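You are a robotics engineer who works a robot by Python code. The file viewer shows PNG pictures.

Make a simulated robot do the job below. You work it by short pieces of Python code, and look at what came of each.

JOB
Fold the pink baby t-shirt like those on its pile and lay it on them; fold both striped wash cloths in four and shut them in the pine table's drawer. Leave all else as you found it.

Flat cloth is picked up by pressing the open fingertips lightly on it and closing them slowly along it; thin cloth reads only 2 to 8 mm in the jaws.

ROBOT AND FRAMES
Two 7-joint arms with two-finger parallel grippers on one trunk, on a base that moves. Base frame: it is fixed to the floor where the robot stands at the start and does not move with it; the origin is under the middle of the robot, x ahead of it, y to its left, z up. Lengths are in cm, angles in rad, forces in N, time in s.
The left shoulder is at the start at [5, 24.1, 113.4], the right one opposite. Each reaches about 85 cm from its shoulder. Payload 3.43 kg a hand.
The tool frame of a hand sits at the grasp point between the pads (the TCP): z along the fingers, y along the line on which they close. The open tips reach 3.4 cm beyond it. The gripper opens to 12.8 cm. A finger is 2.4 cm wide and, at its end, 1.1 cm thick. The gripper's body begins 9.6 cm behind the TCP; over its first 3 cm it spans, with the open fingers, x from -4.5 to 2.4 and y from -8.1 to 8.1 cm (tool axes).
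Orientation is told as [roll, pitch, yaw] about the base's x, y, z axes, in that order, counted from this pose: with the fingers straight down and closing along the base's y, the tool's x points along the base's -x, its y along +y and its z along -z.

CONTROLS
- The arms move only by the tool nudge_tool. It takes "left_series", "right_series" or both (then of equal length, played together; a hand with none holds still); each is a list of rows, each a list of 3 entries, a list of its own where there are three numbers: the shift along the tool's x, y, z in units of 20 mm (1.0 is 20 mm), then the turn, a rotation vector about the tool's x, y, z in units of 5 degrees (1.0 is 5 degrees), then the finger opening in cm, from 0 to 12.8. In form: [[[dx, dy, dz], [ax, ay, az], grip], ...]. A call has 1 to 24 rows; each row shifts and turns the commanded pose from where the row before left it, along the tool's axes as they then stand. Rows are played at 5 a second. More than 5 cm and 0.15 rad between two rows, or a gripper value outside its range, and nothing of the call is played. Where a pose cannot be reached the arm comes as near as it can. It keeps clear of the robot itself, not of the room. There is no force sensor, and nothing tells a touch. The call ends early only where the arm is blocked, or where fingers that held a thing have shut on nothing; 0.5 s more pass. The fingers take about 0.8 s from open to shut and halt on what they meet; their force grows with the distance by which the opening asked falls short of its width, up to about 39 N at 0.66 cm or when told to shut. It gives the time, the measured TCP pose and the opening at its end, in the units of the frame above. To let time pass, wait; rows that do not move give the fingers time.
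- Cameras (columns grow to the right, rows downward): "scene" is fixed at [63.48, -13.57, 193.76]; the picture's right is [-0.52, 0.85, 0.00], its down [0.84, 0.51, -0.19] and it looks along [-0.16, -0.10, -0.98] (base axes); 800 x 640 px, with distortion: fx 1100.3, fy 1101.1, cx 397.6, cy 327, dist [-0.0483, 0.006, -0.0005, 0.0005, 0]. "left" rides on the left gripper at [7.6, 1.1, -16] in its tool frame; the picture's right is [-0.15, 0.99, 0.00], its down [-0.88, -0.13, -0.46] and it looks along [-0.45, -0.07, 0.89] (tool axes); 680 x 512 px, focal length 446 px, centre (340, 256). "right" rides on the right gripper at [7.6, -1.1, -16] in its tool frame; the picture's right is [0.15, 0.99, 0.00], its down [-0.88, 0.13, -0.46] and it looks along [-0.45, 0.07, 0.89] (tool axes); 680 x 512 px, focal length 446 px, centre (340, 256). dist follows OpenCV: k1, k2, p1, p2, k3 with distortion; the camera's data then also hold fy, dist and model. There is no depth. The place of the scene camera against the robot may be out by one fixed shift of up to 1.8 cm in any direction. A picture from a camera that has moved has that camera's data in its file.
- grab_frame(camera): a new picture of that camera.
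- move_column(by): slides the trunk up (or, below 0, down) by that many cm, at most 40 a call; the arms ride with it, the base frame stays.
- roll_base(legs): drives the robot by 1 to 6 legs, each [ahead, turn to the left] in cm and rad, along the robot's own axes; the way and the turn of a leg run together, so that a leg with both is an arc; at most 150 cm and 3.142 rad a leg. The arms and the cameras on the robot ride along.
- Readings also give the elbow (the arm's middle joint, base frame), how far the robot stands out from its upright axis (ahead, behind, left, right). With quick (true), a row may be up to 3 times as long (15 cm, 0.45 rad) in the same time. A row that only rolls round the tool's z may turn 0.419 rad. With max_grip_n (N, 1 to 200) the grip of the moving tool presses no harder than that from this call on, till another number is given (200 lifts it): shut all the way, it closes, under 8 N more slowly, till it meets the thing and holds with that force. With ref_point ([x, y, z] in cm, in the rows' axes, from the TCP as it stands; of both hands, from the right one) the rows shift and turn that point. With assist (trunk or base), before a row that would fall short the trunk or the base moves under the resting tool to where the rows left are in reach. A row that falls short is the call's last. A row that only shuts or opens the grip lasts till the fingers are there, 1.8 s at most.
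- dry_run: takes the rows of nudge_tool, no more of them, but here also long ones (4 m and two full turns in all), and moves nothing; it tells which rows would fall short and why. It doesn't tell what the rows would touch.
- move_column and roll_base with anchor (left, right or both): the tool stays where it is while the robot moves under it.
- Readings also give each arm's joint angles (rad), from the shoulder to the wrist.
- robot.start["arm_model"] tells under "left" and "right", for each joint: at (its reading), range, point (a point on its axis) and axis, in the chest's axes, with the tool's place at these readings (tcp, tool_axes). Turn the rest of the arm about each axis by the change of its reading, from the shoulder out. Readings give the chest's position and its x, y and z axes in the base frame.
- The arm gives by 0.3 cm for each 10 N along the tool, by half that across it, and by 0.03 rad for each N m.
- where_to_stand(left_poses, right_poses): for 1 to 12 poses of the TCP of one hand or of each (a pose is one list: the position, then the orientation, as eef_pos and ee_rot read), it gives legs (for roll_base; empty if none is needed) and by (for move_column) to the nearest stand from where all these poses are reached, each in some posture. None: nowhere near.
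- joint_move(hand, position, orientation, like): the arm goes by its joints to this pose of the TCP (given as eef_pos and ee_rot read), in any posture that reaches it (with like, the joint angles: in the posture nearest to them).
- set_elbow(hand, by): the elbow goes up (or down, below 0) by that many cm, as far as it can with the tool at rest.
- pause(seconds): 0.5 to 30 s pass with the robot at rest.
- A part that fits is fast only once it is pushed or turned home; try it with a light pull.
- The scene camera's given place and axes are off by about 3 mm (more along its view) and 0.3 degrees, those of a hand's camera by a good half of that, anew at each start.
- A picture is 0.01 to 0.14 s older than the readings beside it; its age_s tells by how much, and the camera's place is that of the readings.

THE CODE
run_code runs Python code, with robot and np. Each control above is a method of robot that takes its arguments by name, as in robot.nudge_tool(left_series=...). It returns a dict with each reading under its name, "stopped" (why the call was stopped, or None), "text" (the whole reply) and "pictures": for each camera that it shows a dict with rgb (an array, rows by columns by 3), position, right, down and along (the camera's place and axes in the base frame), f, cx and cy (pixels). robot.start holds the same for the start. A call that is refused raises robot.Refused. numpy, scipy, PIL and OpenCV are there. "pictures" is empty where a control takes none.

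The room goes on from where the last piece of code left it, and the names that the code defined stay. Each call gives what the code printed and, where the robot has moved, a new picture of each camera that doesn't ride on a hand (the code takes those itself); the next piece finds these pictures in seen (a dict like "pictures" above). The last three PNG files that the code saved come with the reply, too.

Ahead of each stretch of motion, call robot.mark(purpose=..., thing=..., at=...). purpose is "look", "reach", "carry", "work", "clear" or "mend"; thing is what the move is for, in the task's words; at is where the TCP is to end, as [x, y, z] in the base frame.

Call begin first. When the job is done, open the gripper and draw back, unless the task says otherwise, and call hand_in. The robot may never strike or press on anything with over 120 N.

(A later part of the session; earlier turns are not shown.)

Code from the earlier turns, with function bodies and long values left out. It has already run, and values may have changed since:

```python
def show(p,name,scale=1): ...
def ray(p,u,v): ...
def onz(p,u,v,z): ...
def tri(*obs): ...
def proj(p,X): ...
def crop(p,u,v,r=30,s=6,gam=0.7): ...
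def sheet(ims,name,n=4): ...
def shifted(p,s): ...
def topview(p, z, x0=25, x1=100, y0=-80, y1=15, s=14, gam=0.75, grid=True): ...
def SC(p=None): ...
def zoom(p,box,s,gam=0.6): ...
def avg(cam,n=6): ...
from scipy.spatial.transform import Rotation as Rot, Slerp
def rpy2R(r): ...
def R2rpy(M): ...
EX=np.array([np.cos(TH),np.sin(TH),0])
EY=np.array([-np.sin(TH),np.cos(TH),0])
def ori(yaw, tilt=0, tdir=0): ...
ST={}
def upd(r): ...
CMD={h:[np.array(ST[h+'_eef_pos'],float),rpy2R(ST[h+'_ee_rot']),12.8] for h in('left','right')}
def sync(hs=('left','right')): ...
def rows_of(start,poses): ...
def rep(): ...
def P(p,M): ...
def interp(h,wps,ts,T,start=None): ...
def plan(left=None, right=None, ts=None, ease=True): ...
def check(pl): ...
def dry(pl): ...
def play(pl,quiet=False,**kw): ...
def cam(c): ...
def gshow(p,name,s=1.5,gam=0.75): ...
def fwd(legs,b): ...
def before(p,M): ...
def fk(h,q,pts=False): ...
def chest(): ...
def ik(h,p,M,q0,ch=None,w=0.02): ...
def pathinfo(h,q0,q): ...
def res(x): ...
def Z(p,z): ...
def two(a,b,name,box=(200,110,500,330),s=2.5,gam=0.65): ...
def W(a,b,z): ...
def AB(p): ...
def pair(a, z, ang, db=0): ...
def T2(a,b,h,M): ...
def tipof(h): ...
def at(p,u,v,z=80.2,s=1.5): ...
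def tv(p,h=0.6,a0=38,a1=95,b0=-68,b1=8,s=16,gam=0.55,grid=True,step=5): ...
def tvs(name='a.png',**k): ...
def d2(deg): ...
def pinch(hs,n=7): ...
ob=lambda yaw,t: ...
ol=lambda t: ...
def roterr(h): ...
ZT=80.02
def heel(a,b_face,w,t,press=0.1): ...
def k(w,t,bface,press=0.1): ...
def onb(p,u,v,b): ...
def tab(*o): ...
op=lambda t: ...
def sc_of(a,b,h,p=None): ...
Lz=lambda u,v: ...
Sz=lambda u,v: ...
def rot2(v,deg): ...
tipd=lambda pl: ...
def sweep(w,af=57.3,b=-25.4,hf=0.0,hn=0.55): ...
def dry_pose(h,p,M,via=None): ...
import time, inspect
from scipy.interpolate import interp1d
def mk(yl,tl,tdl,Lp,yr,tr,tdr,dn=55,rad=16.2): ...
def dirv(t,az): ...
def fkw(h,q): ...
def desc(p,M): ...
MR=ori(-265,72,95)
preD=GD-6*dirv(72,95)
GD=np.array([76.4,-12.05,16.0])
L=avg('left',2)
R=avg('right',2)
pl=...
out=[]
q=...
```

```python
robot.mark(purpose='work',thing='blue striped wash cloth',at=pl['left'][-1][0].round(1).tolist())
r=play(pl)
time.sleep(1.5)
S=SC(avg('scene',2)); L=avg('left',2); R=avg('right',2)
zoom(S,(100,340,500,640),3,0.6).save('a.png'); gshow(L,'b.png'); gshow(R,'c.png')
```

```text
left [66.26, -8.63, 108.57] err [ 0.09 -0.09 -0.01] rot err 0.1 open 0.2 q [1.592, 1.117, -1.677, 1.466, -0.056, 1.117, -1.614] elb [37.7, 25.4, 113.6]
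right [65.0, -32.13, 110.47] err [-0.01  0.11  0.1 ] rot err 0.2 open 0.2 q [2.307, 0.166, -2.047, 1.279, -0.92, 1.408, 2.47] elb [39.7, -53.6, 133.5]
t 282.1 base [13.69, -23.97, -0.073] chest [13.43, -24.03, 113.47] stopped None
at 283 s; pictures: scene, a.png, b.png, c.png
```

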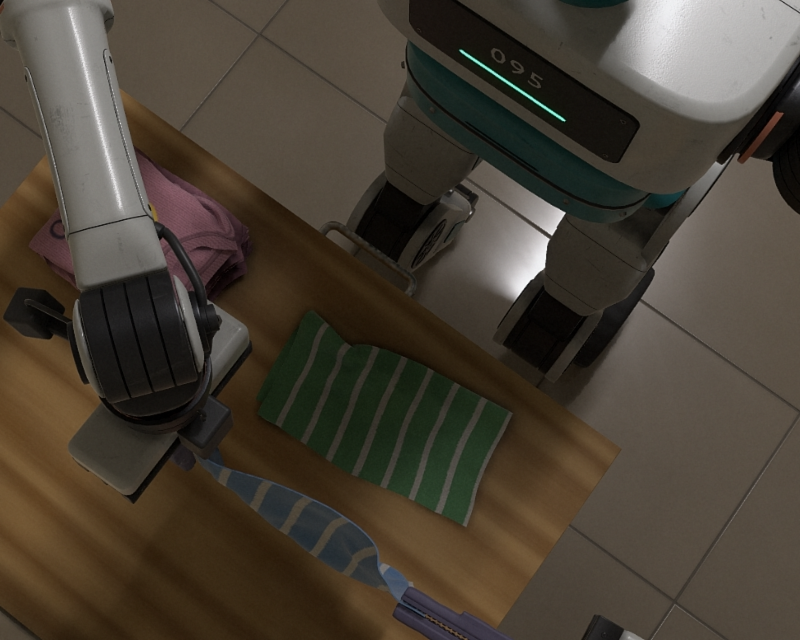

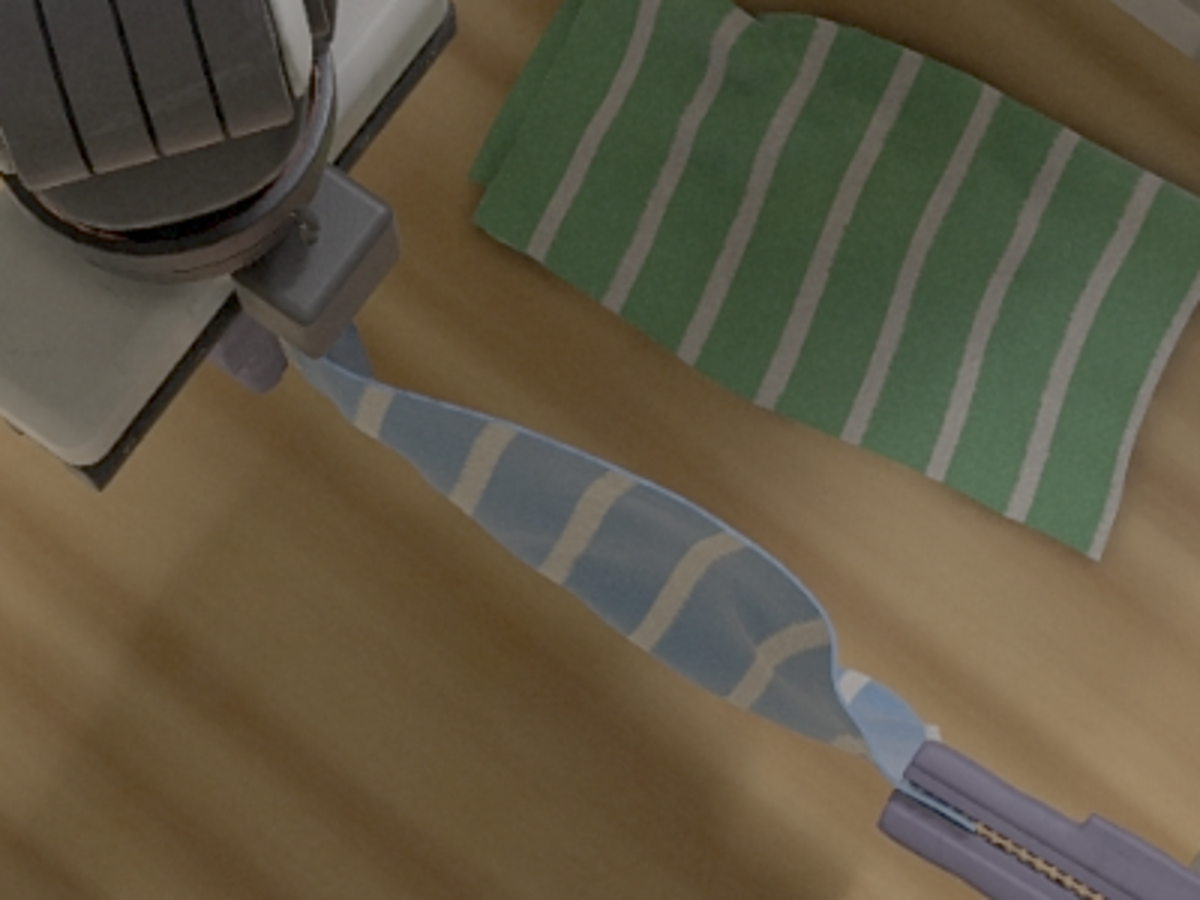

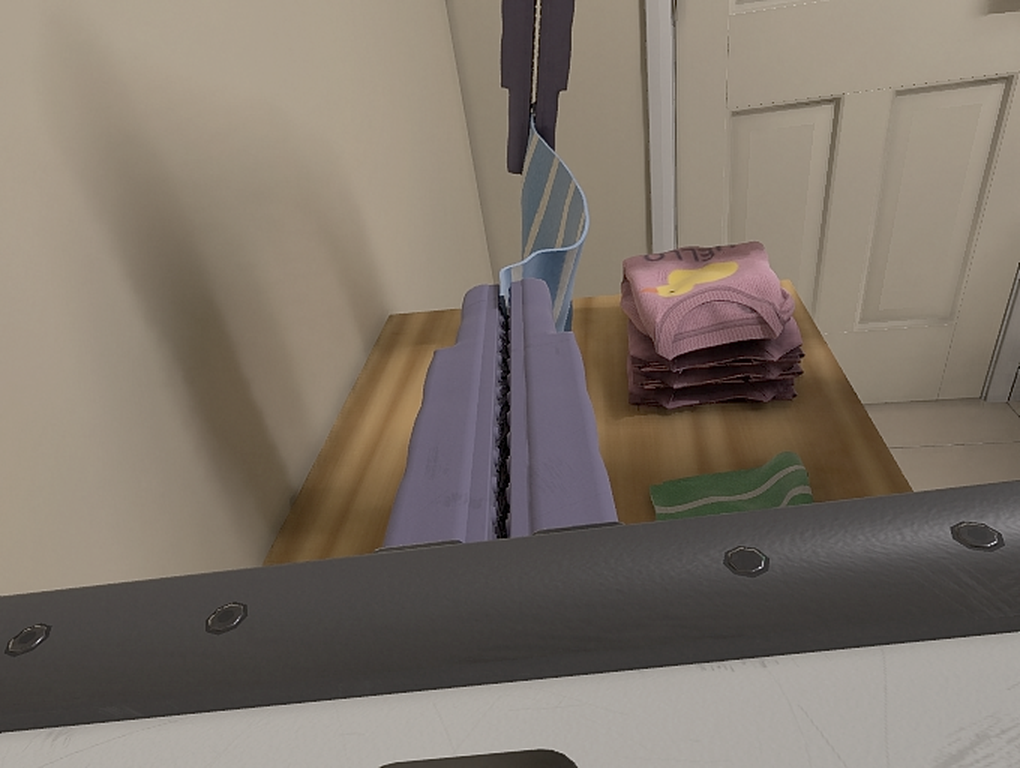

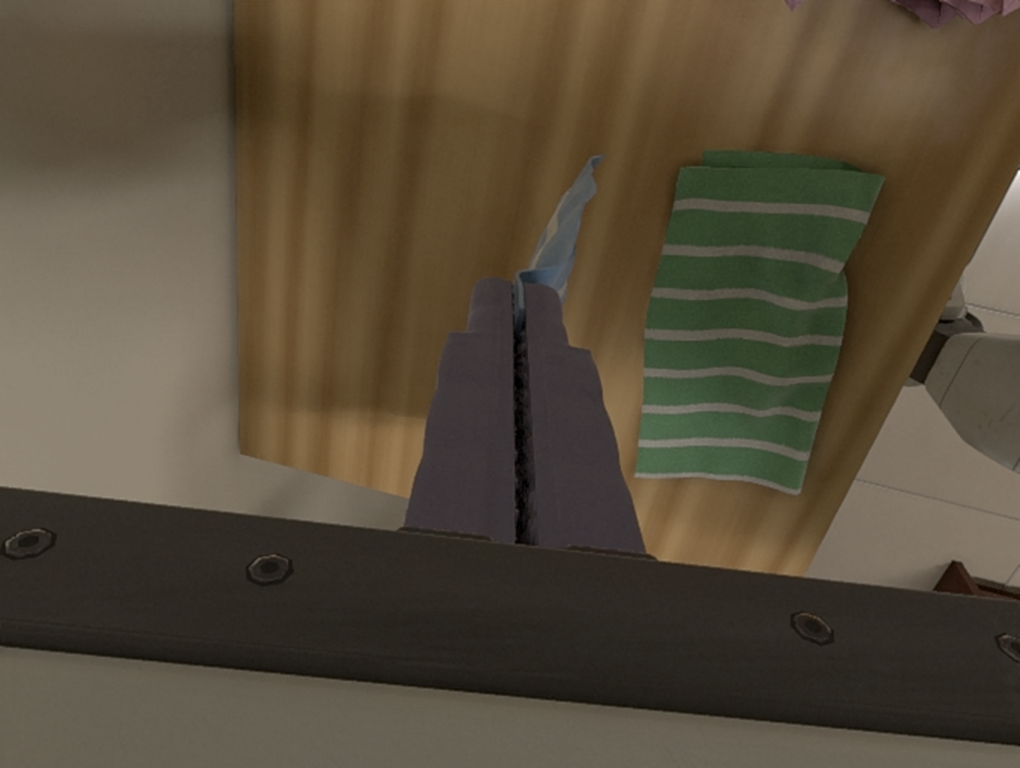

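```python
eS=np.array([(285,342),(325,362),(380,381),(450,404),(520,427),(620,468),(690,503),(750,541),(800,582),(830,622),(836,670),(845,705),(870,750),(897,785),(975,826)])/3+[100,340]
eL=np.array([(534,104),(534,122),(548,146),(565,167),(580,190),(588,215),(586,235),(575,247),(550,251),(525,258),(510,266),(502,272),(504,295)])/1.5
tt=np.linspace(0,len(eL)-1,240); HL=interp1d(np.arange(len(eL)),eL,axis=0)(tt)
P=[]
for i,s in enumerate(eS):
    res=[(tri((S,*s),(L,*l)),k) for k,l in enumerate(HL)]
    res=[(np.max(np.abs(e)),(AB(X)-[0,0,ZT]).round(1),k) for (X,e),k in res]
    res=[x for x in res if 26<x[1][2]<31]
    if res:
        b=min(res,key=lambda x:x[0]); print(b); P.append(b[1])
# using a fixed height model
Q=np.array([AB(onz(S,*s,ZT+29.2)) for s in eS]); print(Q[:,:2].round(1), np.linalg.norm(np.diff(Q,axis=0),axis=1).sum())
print('B corner', [ (AB(onz(R,600/1.5,157/1.5,ZT+h))-[0,0,ZT]).round(1) for h in (3,4,5,6)])
print(tipof('left'),tipof('right'))
zoom(R,(320,80,440,220),6,0.6).save('c.png'); zoom(S,(340,540,440,620),8,0.6).save('a.png')
```

```text
(np.float64(0.05), array([ 67.3, -25.2,  30.1]), 19)
(np.float64(0.0), array([ 67.1, -24. ,  30.4]), 16)
(np.float64(0.01), array([ 66.7, -22.7,  29.9]), 31)
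(np.float64(0.0), array([ 66.2, -21. ,  29.4]), 46)
(np.float64(0.0), array([ 65.6, -19.3,  29.1]), 60)
(np.float64(0.0), array([ 64.9, -16.7,  28.8]), 80)
(np.float64(0.02), array([ 64.6, -14.8,  28.4]), 100)
(np.float64(0.07), array([ 64.5, -13. ,  29. ]), 100)
(np.float64(0.02), array([ 64.5, -11.4,  29.6]), 100)
(np.float64(0.0), array([ 64.8, -10.2,  29.1]), 130)
(np.float64(0.01), array([65.7, -9.4, 29.2]), 155)
(np.float64(0.01), array([66.2, -8.7, 29.4]), 170)
(np.float64(0.0), array([66.7, -7.6, 29.7]), 189)
(np.float64(0.0), array([67. , -6.6, 29.9]), 211)
(np.float64(0.0), array([66.6, -4.5, 30.8]), 208)
[[ 67.4 -25.3]
 [ 67.2 -24.2]
 [ 66.8 -22.8]
 [ 66.2 -21. ]
 [ 65.6 -19.3]
 [ 64.9 -16.7]
 [ 64.6 -14.7]
 [ 64.4 -13. ]
 [ 64.5 -11.4]
 [ 64.8 -10.2]
 [ 65.7  -9.4]
 [ 66.2  -8.7]
 [ 66.8  -7.6]
 [ 67.   -6.6]
 [ 66.7  -4.4]] 22.06026090596009
B corner [array([ 67.1, -28.5,   3. ]), array([ 67. , -28.6,   4. ]), array([ 67. , -28.8,   5. ]), array([ 67. , -28.9,   6. ])]
[67.09 -6.58 28.19] [ 67.99 -26.68  27.1 ]
at 283 s; pictures: c.png, a.png
```

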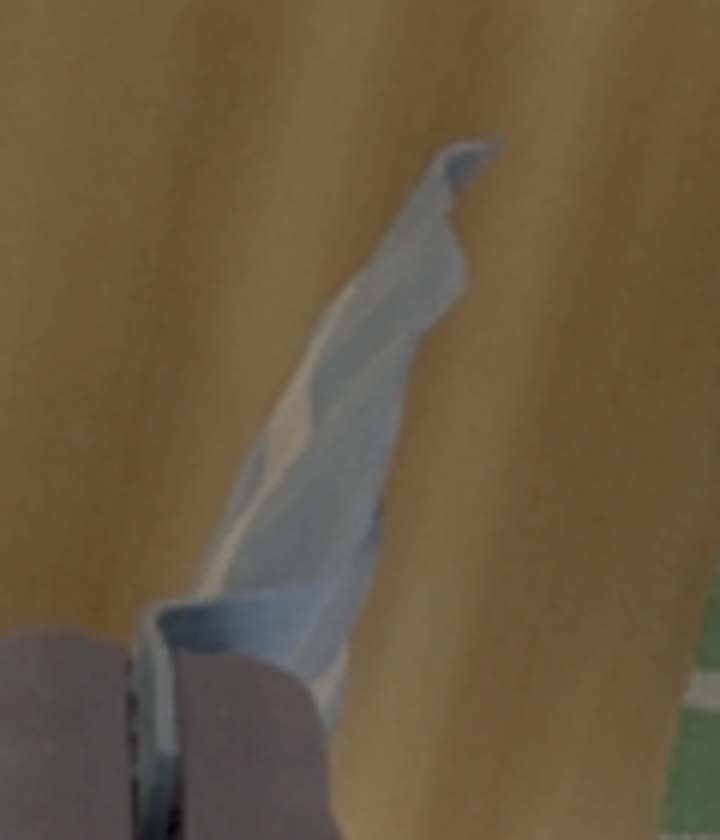

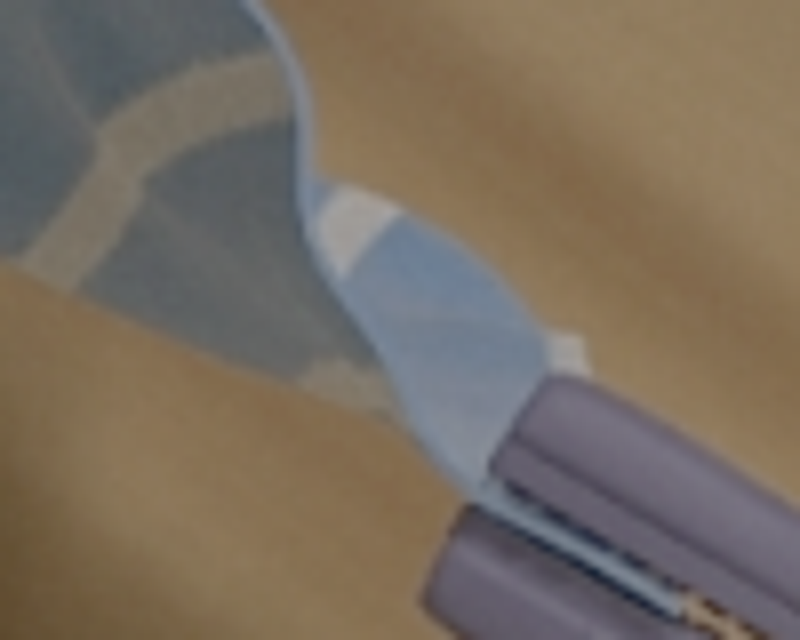

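```python
def ML_(az,tilt,phi):
    # left hand along the top edge; phi: the sheet leaves toward +a by phi from straight down
    return ori(-180+az,tilt,az)@Rot.from_euler('z',np.radians(phi)).as_matrix()
Mt=ML_(-90,90,40); print('sheet dir',(-np.array([Mt[:,0]@EX,Mt[:,0]@EY,Mt[2,0]])).round(2))
BL,BR=-6.1,-27.6
def fw(x,H,phi,az=-86,tilt=86,pr=None):
    d=np.array([np.sin(np.radians(phi)),-np.cos(np.radians(phi))])
    l=(*T2(x-1.2*d[0],BL,H-1.2*d[1],ML_(az,tilt,phi)),0)
    r=(*T2(x,BR,H,ori(-270,phi if pr is None else pr,0)),0)
    return l,r
wp=[fw(67.4,22.9,0,-84,87,8),fw(70,21.2,-5,-80,87,6),fw(73.5,18.8,-8,-75,87,6),fw(78,14.7,-8,-70,87,8),fw(82,10.5,-5,-65,87,10)]
pl=plan(left=[w[0] for w in wp],right=[w[1] for w in wp],ts=[5,8,12,17,22]); dry(pl); print(tipd(pl))
for h in pl:
    q=np.array(ST[h+'_joint angles'])
    for p,M,g in pl[h]: q,e=ik(h,p,M,q)
    print(h,q.round(2),e)
print(proj(S,W(67,-4,ZT+5)))
```

```text
sheet dir [ 0.64  0.   -0.77]
left 22 max step 1.4 cm 0.043 rad
right 22 max step 1.5 cm 0.013 rad
every row is in reach
[20.6, 20.8, 21.1, 21.3, 21.4, 21.6, 21.6, 21.5, 21.5, 21.5, 21.5, 21.5, 21.5, 21.5, 21.5, 21.5, 21.5, 21.5, 21.5, 21.5, 21.5, 21.5]
left [ 1.21  0.73 -1.63  0.87  0.18  1.01 -1.92] 2.401739753740545e-06
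right [ 1.78 -0.13 -2.17  0.49 -1.01  1.33  2.11] 9.717663619440447e-06
[420.62575593 603.24568794]
at 283 s; pictures: scene
```

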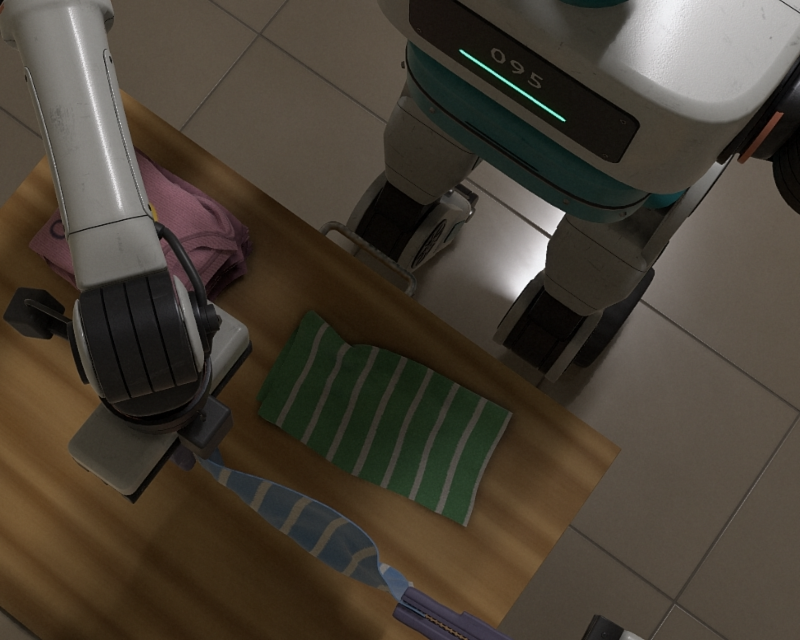

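```python
BL,BR=-6.3,-27.4
wp=[fw(67.4,22.9,0,-84,87,8),fw(70,21.2,-5,-81,87,7),fw(73.5,18.8,-8,-77,87,8),fw(78,14.7,-8,-73,87,11),fw(82,10.5,-5,-69,87,14)]
pl=plan(left=[w[0] for w in wp],right=[w[1] for w in wp],ts=[5,8,12,17,22]); dry(pl)
robot.mark(purpose='work',thing='blue striped wash cloth',at=pl['right'][-1][0].round(1).tolist())
r=play(pl)
S=tvs('a.png',a0=55,a1=90,b0=-36,b1=5,s=24); L=avg('left',2); R=avg('right',2)
gshow(L,'b.png'); gshow(R,'c.png')
```

```text
left 22 max step 1.4 cm 0.039 rad
right 22 max step 1.4 cm 0.012 rad
every row is in reach
left [80.47, -9.72, 91.94] err [ 0.1  -0.03  0.05] rot err 0.3 open 0.2 q [1.216, 0.63, -1.613, 0.672, 0.122, 1.178, -1.876] elb [46.0, 14.4, 104.3]
right [78.65, -33.7, 93.98] err [-0.03  0.2   0.16] rot err 0.1 open 0.2 q [1.841, -0.051, -2.169, 0.717, -1.077, 1.211, 2.243] elb [46.8, -47.5, 120.6]
t 287.8 base [13.69, -23.96, -0.073] chest [13.41, -24.02, 113.46] stopped None
at 288 s; pictures: scene, a.png, b.png, c.png
```

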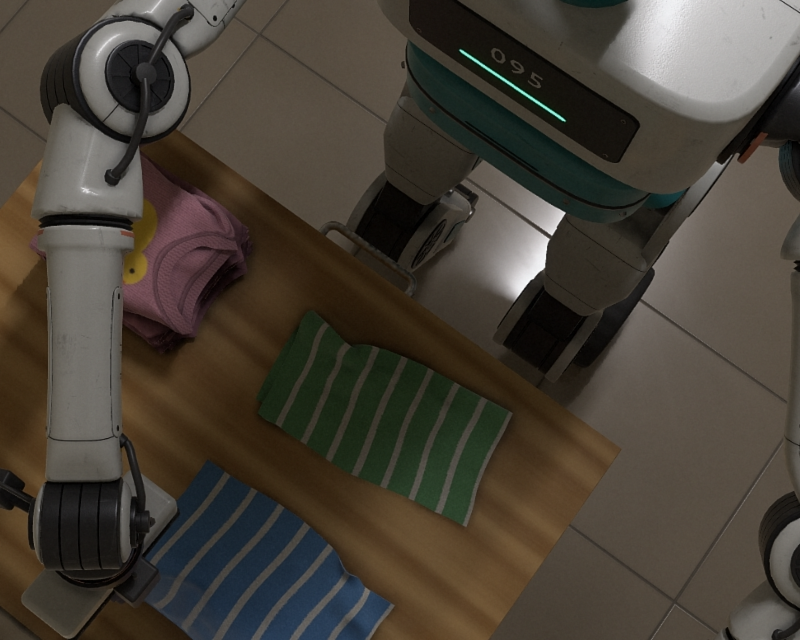

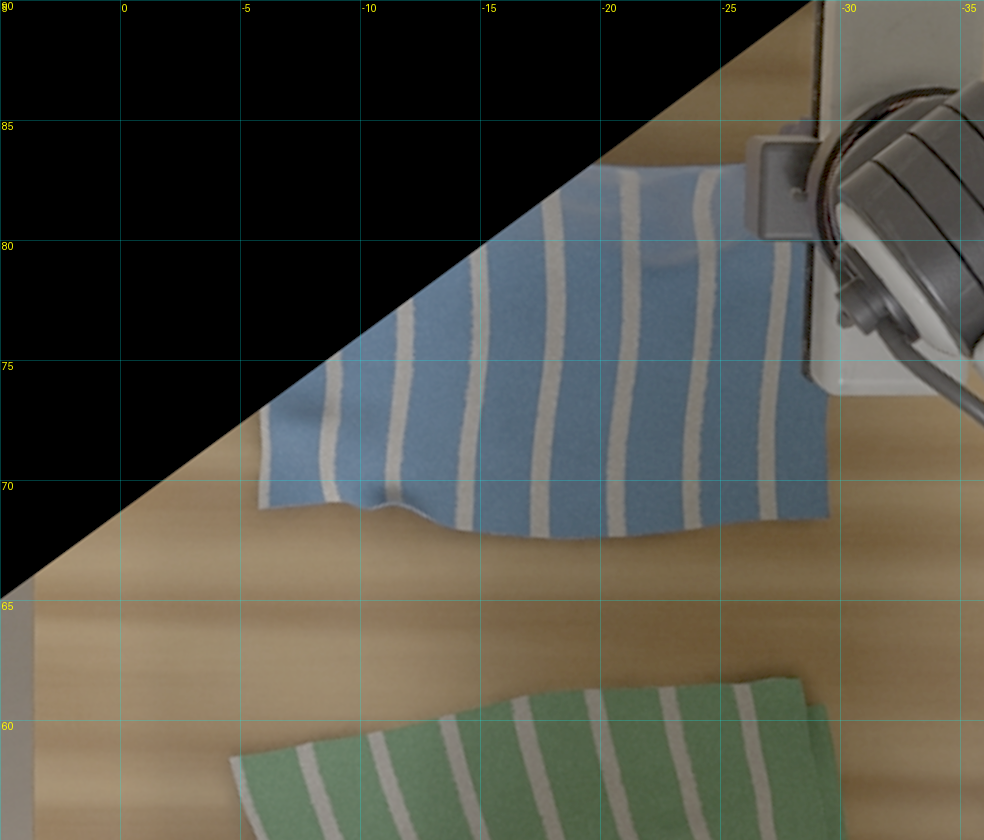

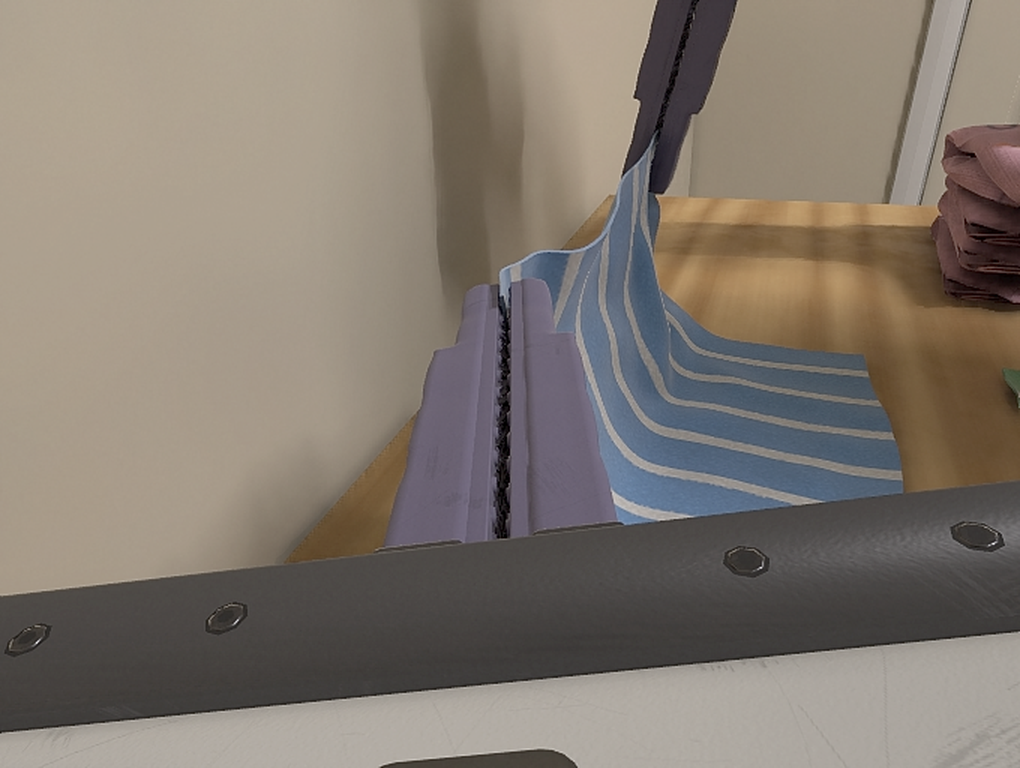

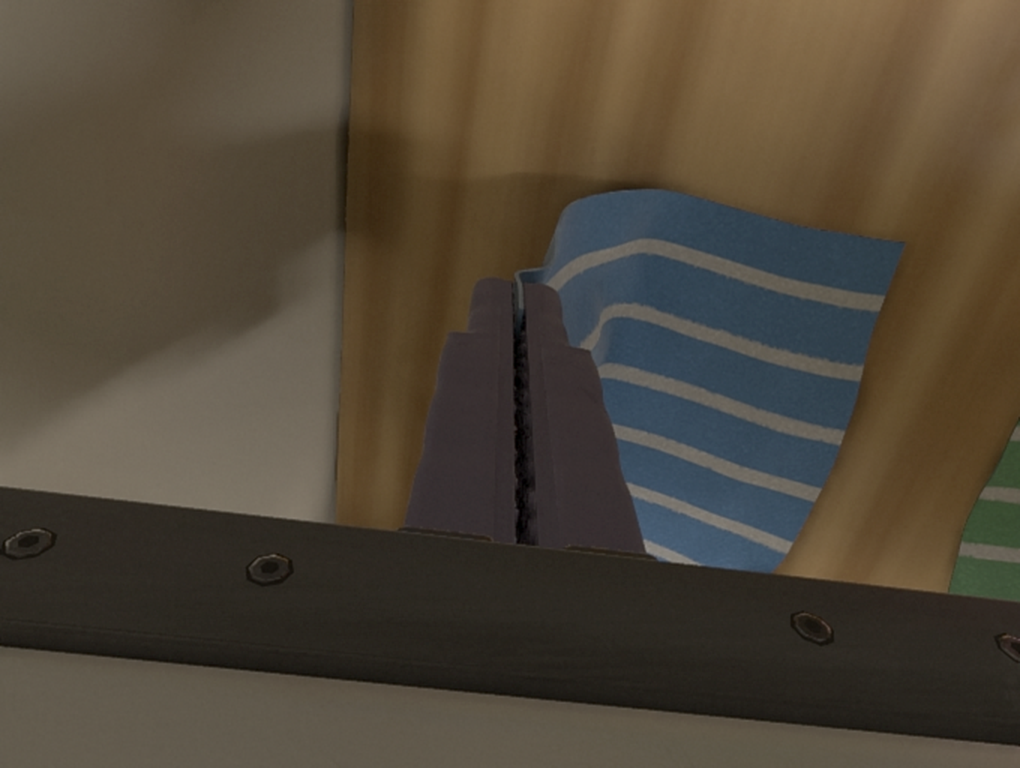

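```python
def fw2(x,H,phi,az,tilt,pr,bl,br,dxl=0.3,dhl=0.0):
    d=np.array([np.sin(np.radians(phi)),-np.cos(np.radians(phi))])
    l=(*T2(x+dxl-1.2*d[0],bl,H+dhl-1.2*d[1],ML_(az,tilt,phi)),0)
    r=(*T2(x,br,H,ori(-270,pr,0)),0)
    return l,r
wp=[fw2(79,9.4,20,-76,85,22,-6.5,-27.7,0.1),fw2(75.5,7.3,42,-83,82,32,-6.8,-28.1,0.2),fw2(72.7,4.4,62,-88,80,39,-7.0,-28.3,0.3),fw2(71.2,1.4,76,-90,79,42,-7.1,-28.4,0.3,0.4)]
pl=plan(left=[w[0] for w in wp],right=[w[1] for w in wp],ts=[5,10,15,20]); dry(pl); print(tipd(pl))
for h in pl:
    q=np.array(ST[h+'_joint angles'])
    for p,M,g in pl[h]: q,e=ik(h,p,M,q)
    print(h,q.round(2),e)
# lowest points of left finger/body over the table at the last pose
p,M,_=pl['left'][-1]
for nm,pts in dict(tip=[(sx*1.2,sy*1.2,3.4) for sx in(-1,1) for sy in(-1,1)],mid=[(sx*1.3,sy*2.2,-4) for sx in(-1,1) for sy in(-1,1)],root=[(sx*1.3,sy*2.4,-9.6) for sx in(-1,1) for sy in(-1,1)],body=[(x,sy*8.1,-9.6) for x in(-4.5,2.4) for sy in(-1,1)]).items():
    Q=np.array([AB(p+M@np.array(v))-[0,0,ZT] for v in pts]); print(nm,Q[np.argsort(Q[:,2])[:2]].round(1).tolist())
```

```text
left 20 max step 1.0 cm 0.100 rad
right 20 max step 1.2 cm 0.042 rad
left hand would fall short: row 19, 20 (row 19: joint 7 at its end (1 is at the shoulder); short by 0.4 cm and 0.035 rad; another posture of the arm reaches the last pose; with assist the robot looks for a place from which the rows are in reach)
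[21.1, 21.2, 21.2, 21.2, 21.2, 21.2, 21.3, 21.3, 21.3, 21.3, 21.3, 21.3, 21.3, 21.3, 21.3, 21.3, 21.3, 21.3, 21.3, 21.3]
left [ 0.69  0.32  0.02  0.78 -1.57  1.77 -2.98] 1.1748206305652562
right [ 2.1  -0.   -2.55  1.61 -1.47  0.58  2.98] 6.741951713792666
tip [[71.2, -6.8, 0.7], [68.9, -6.9, 1.2]]
mid [[71.1, 0.6, 1.1], [68.5, 0.5, 1.7]]
root [[71.0, 6.2, 2.0], [68.5, 6.0, 2.6]]
body [[72.7, 7.4, -4.2], [66.0, 7.0, -2.6]]
at 288 s; pictures: scene
```

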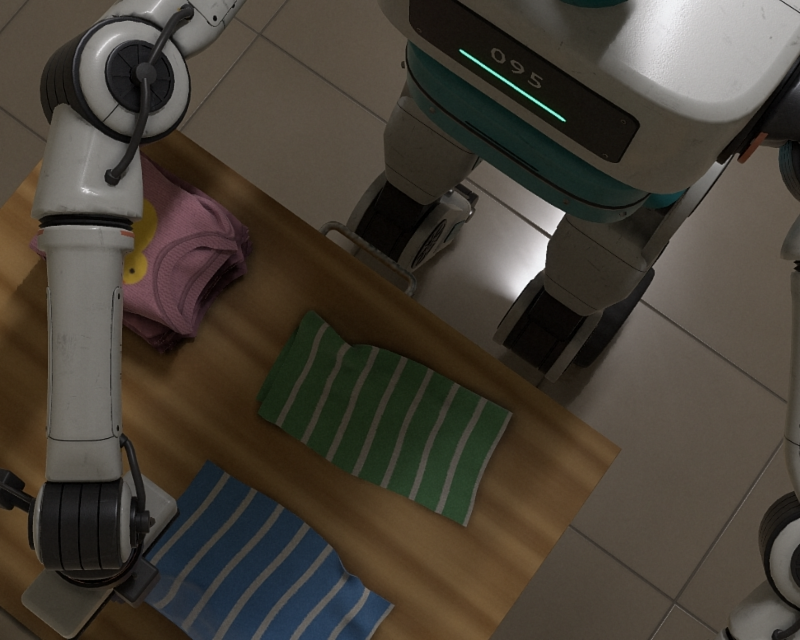

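```python
wp=[fw2(79,9.4,15,-76,85,19,-6.5,-27.7,0.1),fw2(75.5,7.3,30,-82,83,24,-6.8,-28.1,0.2),fw2(72.7,4.4,43,-86,81,27,-7.0,-28.3,0.3),fw2(71.2,1.2,52,-88,80,29,-7.1,-28.4,0.3,0.1)]
pl=plan(left=[w[0] for w in wp],right=[w[1] for w in wp],ts=[5,10,15,20]); dry(pl)
for h in pl:
    q=np.array(ST[h+'_joint angles'])
    for i,(p,M,g) in enumerate(pl[h]):
        q,e=ik(h,p,M,q)
        if i%5==4: print(h,q.round(2),round(e,2))
def lows(p,M,w=0):
    for nm,pts in dict(tip=[(sx*1.2,sy*(1.2+w/2),3.4) for sx in(-1,1) for sy in(-1,1)],mid=[(sx*1.3,sy*(2.2+w/2),-4) for sx in(-1,1) for sy in(-1,1)],root=[(sx*1.3,sy*(2.4+w/2),-9.6) for sx in(-1,1) for sy in(-1,1)],body=[(x,sy*8.1,-9.6) for x in(-4.5,2.4) for sy in(-1,1)]).items():
        Q=np.array([AB(p+M@np.array(v))-[0,0,ZT] for v in pts]); print(nm,Q[np.argsort(Q[:,2])[:2]].round(1).tolist())
lows(*pl['left'][-1][:2]); lows(*pl['right'][-1][:2])
```

```text
left 20 max step 1.0 cm 0.076 rad
right 20 max step 1.1 cm 0.021 rad
every row is in reach
left [ 1.21  0.64 -1.6   0.67  0.04  1.27 -2.16] 0.0
left [ 1.18  0.67 -1.59  0.71 -0.05  1.35 -2.49] 0.0
left [ 1.12  0.67 -1.58  0.72 -0.11  1.39 -2.78] 0.0
left [ 1.07  0.63 -1.57  0.66 -0.14  1.44 -2.96] 0.0
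right [ 1.95  0.06 -2.23  1.1  -1.17  1.03  2.48] 0.0
right [ 2.07  0.1  -2.35  1.47 -1.37  0.82  2.83] 0.0
right [ 2.15 -0.01 -2.55  1.61 -1.35  0.6   2.98] 1.09
right [ 2.09 -0.01 -2.55  1.6  -1.39  0.6   2.98] 2.52
tip [[70.8, -6.8, 0.4], [68.9, -7.1, 1.8]]
mid [[70.0, 0.6, 0.8], [67.9, 0.3, 2.4]]
root [[69.6, 6.2, 1.7], [67.6, 5.8, 3.2]]
body [[68.6, 7.2, -4.7], [63.2, 6.3, -0.5]]
tip [[70.2, -27.2, 0.6], [70.2, -29.6, 0.6]]
mid [[65.7, -27.1, 6.6], [65.7, -29.7, 6.6]]
root [[62.8, -27.1, 11.4], [62.8, -29.7, 11.4]]
body [[57.8, -23.9, 8.6], [57.8, -30.8, 8.6]]
at 288 s; pictures: scene
```

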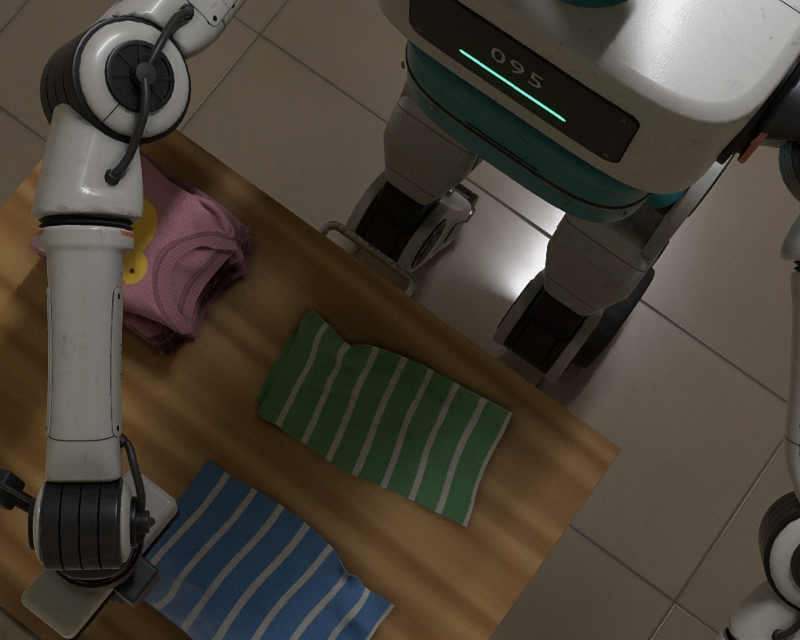

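```python
wp=[fw2(79,9.4,14,-76,85,18,-6.5,-27.7,0.1),fw2(75.5,7.3,28,-82,83,22,-6.8,-28.1,0.2),fw2(72.7,4.4,40,-86,81,25,-7.0,-28.3,0.3),fw2(71.2,1.3,47,-88,80,26,-7.1,-28.4,0.3,0.3)]
pl=plan(left=[w[0] for w in wp],right=[w[1] for w in wp],ts=[5,10,15,20]); dry(pl)
robot.mark(purpose='work',thing='blue striped wash cloth',at=pl['right'][-1][0].round(1).tolist())
r=play(pl)
S=tvs('a.png',a0=55,a1=90,b0=-36,b1=5,s=24); L=avg('left',2); R=avg('right',2)
gshow(L,'b.png'); gshow(R,'c.png')
```

```text
left 20 max step 1.0 cm 0.073 rad
right 20 max step 1.1 cm 0.017 rad
every row is in reach
left [70.08, -9.48, 83.06] err [ 0.11 -0.01  0.03] rot err 0.2 open 0.2 q [1.096, 0.642, -1.599, 0.675, -0.115, 1.429, -2.869] elb [44.6, 14.8, 101.2]
right [67.2, -33.71, 84.56] err [0.03 0.26 0.18] rot err 0.4 open 0.2 q [1.555, 0.367, -1.785, 1.677, -2.073, 1.262, 3.011] elb [45.4, -60.0, 112.3]
t 292.5 base [13.69, -23.97, -0.073] chest [13.43, -24.01, 113.18] stopped None
at 292 s; pictures: scene, a.png, b.png, c.png
```

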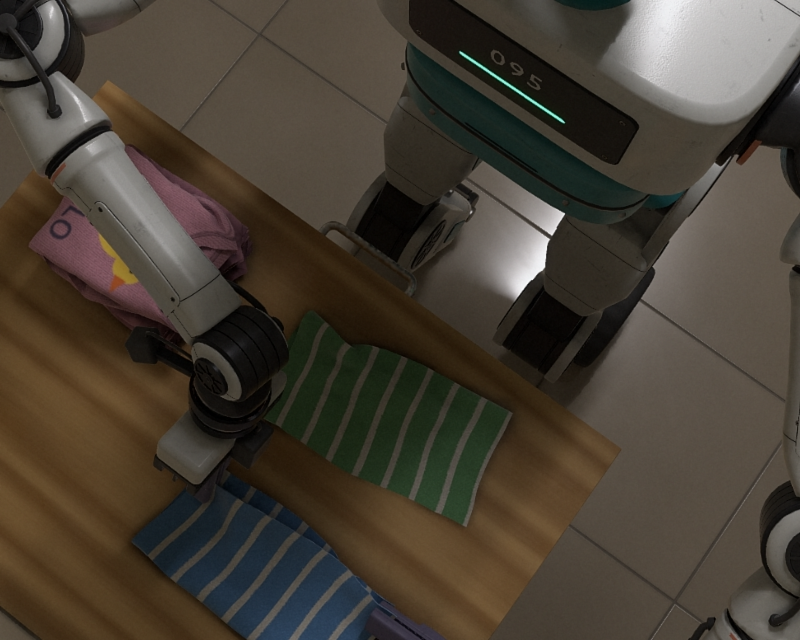

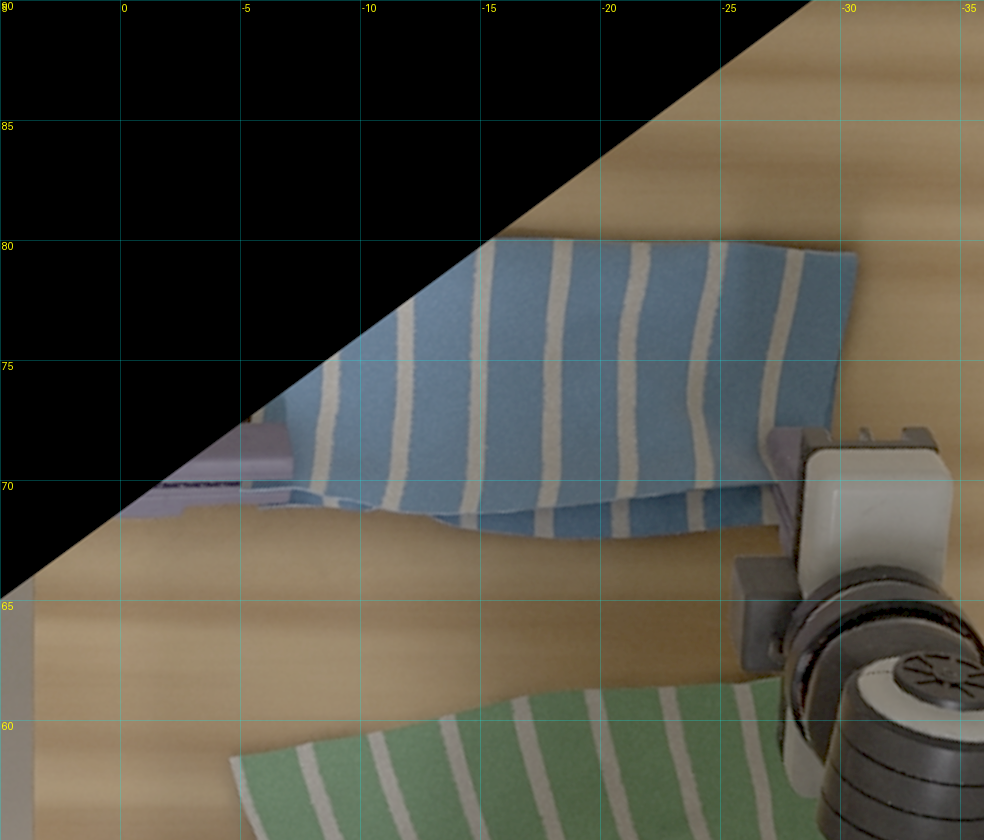

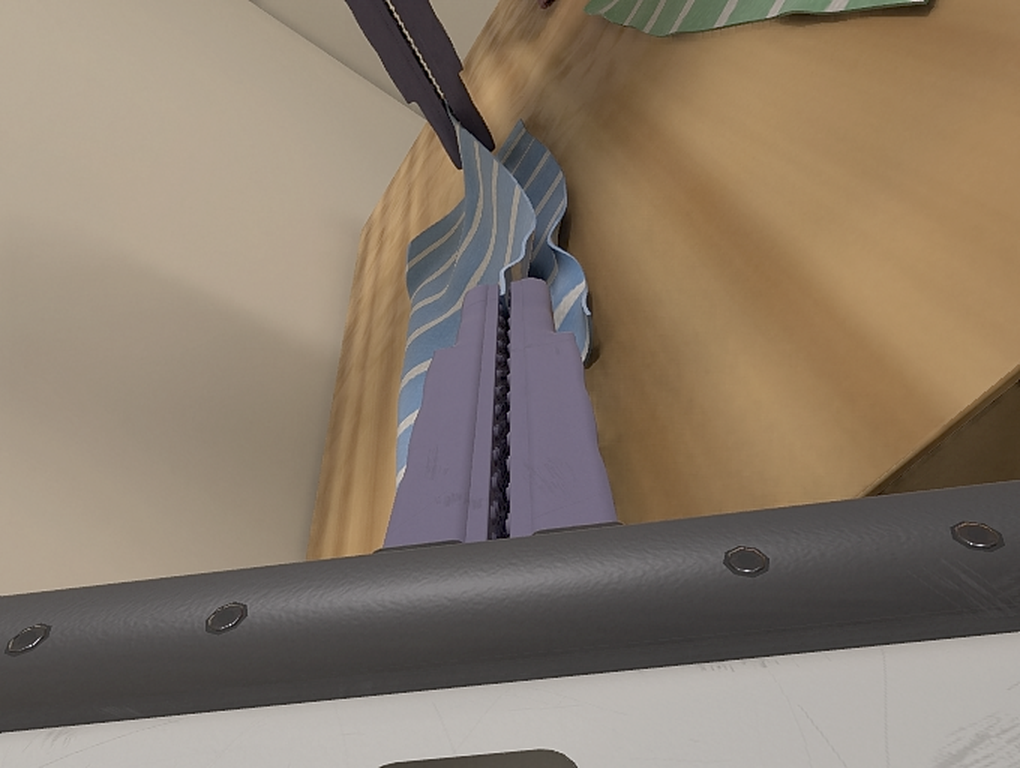

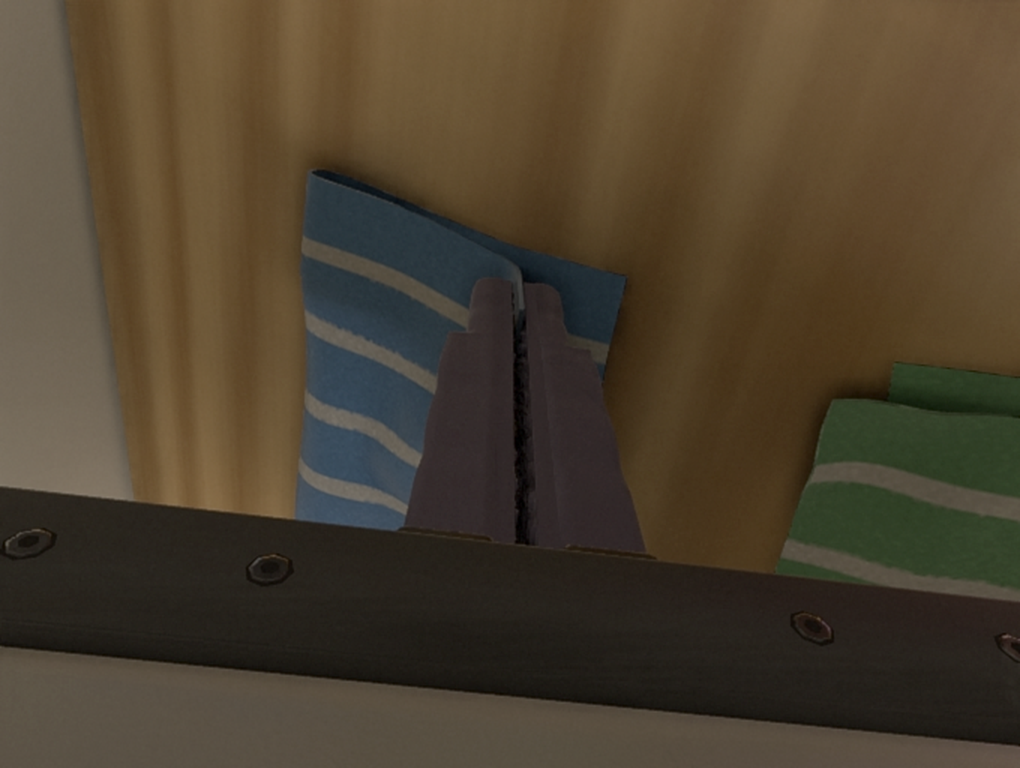

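```python
p,M,_=CMD['left']; up=M[:,1]*np.sign(M[2,1]); w=1.5
p1=p+up*w/2*0.9
p2=p1-M[:,2]*4.2+np.array([0,0,0.1])
pr,Mr,_=CMD['right']
M2=ori(-268,8,0)
lw=[(p1,M,w),(p1,M,w),(p2,M,w),(p2-M[:,2]*2+[0,0,2.5],M,w),(None,None,None),(None,None,None)]
rw=[(pr,Mr,0),(pr,Mr,0),(pr,Mr,0),(*T2(69.7,-28.4,1.25,M2),3.0),(*T2(66.2,-28.4,0.75,M2),3.0),(*T2(64.7,-28.6,4,M2),3.0)]
pl=plan(left=lw,right=rw,ts=[2,4,9,14,20,23],ease=False); dry(pl)
print([round(g,2) for _,_,g in pl['left']]); print([round(g,2) for _,_,g in pl['right']])
```

```text
left 23 max step 1.1 cm 0.000 rad
right 23 max step 1.6 cm 0.063 rad
every row is in reach
[np.float64(0.75), np.float64(1.5), np.float64(1.5), np.float64(1.5), np.float64(1.5), np.float64(1.5), np.float64(1.5), np.float64(1.5), np.float64(1.5), np.float64(1.5), np.float64(1.5), np.float64(1.5), np.float64(1.5), np.float64(1.5), np.float64(1.5), np.float64(1.5), np.float64(1.5), np.float64(1.5), np.float64(1.5), np.float64(1.5), np.float64(1.5), np.float64(1.5), np.float64(1.5)]
[np.float64(0.0), np.float64(0.0), np.float64(0.0), np.float64(0.0), np.float64(0.0), np.float64(0.0), np.float64(0.0), np.float64(0.0), np.float64(0.0), np.float64(0.6), np.float64(1.2), np.float64(1.8), np.float64(2.4), np.float64(3.0), np.float64(3.0), np.float64(3.0), np.float64(3.0), np.float64(3.0), np.float64(3.0), np.float64(3.0), np.float64(3.0), np.float64(3.0), np.float64(3.0)]
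at 292 s; pictures: scene
```

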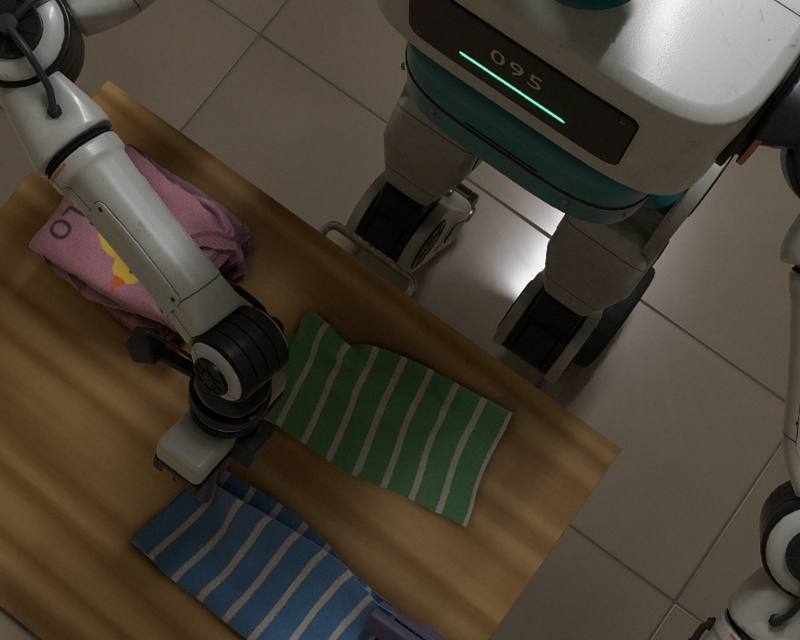

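```python
g=[x[2] for x in pl['right']]; g2=g[:7]+[0.0,1.2,1.5,1.9,2.4,2.8,3.0]+g[14:]
pl['right']=[[p_,M_,float(gg)] for (p_,M_,_),gg in zip(pl['right'],g2)]
pl['left'][0]=[pl['left'][0][0],pl['left'][0][1],1.5]
robot.mark(purpose='clear',thing='blue striped wash cloth',at=pl['right'][-1][0].round(1).tolist())
r=play(pl)
S=tvs('a.png',a0=55,a1=90,b0=-36,b1=5,s=24); L=avg('left',2); R=avg('right',2)
gshow(L,'b.png'); gshow(R,'c.png')
print(ST['stands out'])
for u,v in[(0,0),(400,0),(800,0),(800,320),(800,640)]: print((u,v),AB(onz(S,u,v,0)).round(0))
```

```text
left [70.85, -3.52, 87.21] err [ 0.14 -0.04  0.02] rot err 0.2 open 1.48 q [1.155, 0.698, -1.569, 0.579, -0.145, 1.592, -2.813] elb [44.5, 16.2, 103.1]
right [61.71, -33.56, 87.53] err [0.02 0.16 0.14] rot err 0.2 open 3.08 q [1.592, 0.377, -1.669, 1.641, -1.695, 1.436, 2.817] elb [45.3, -60.2, 113.6]
t 297.5 base [13.69, -23.97, -0.073] chest [13.43, -24.02, 113.18] stopped None
[62.0, 28.0, 52.0, 40.0]
(0, 0) [  27. -130.    0.]
(400, 0) [-18. -68.   0.]
(800, 0) [-63.  -7.   0.]
(800, 320) [-10.  26.   0.]
(800, 640) [37. 56.  0.]
at 298 s; pictures: scene, a.png, b.png, c.png
```

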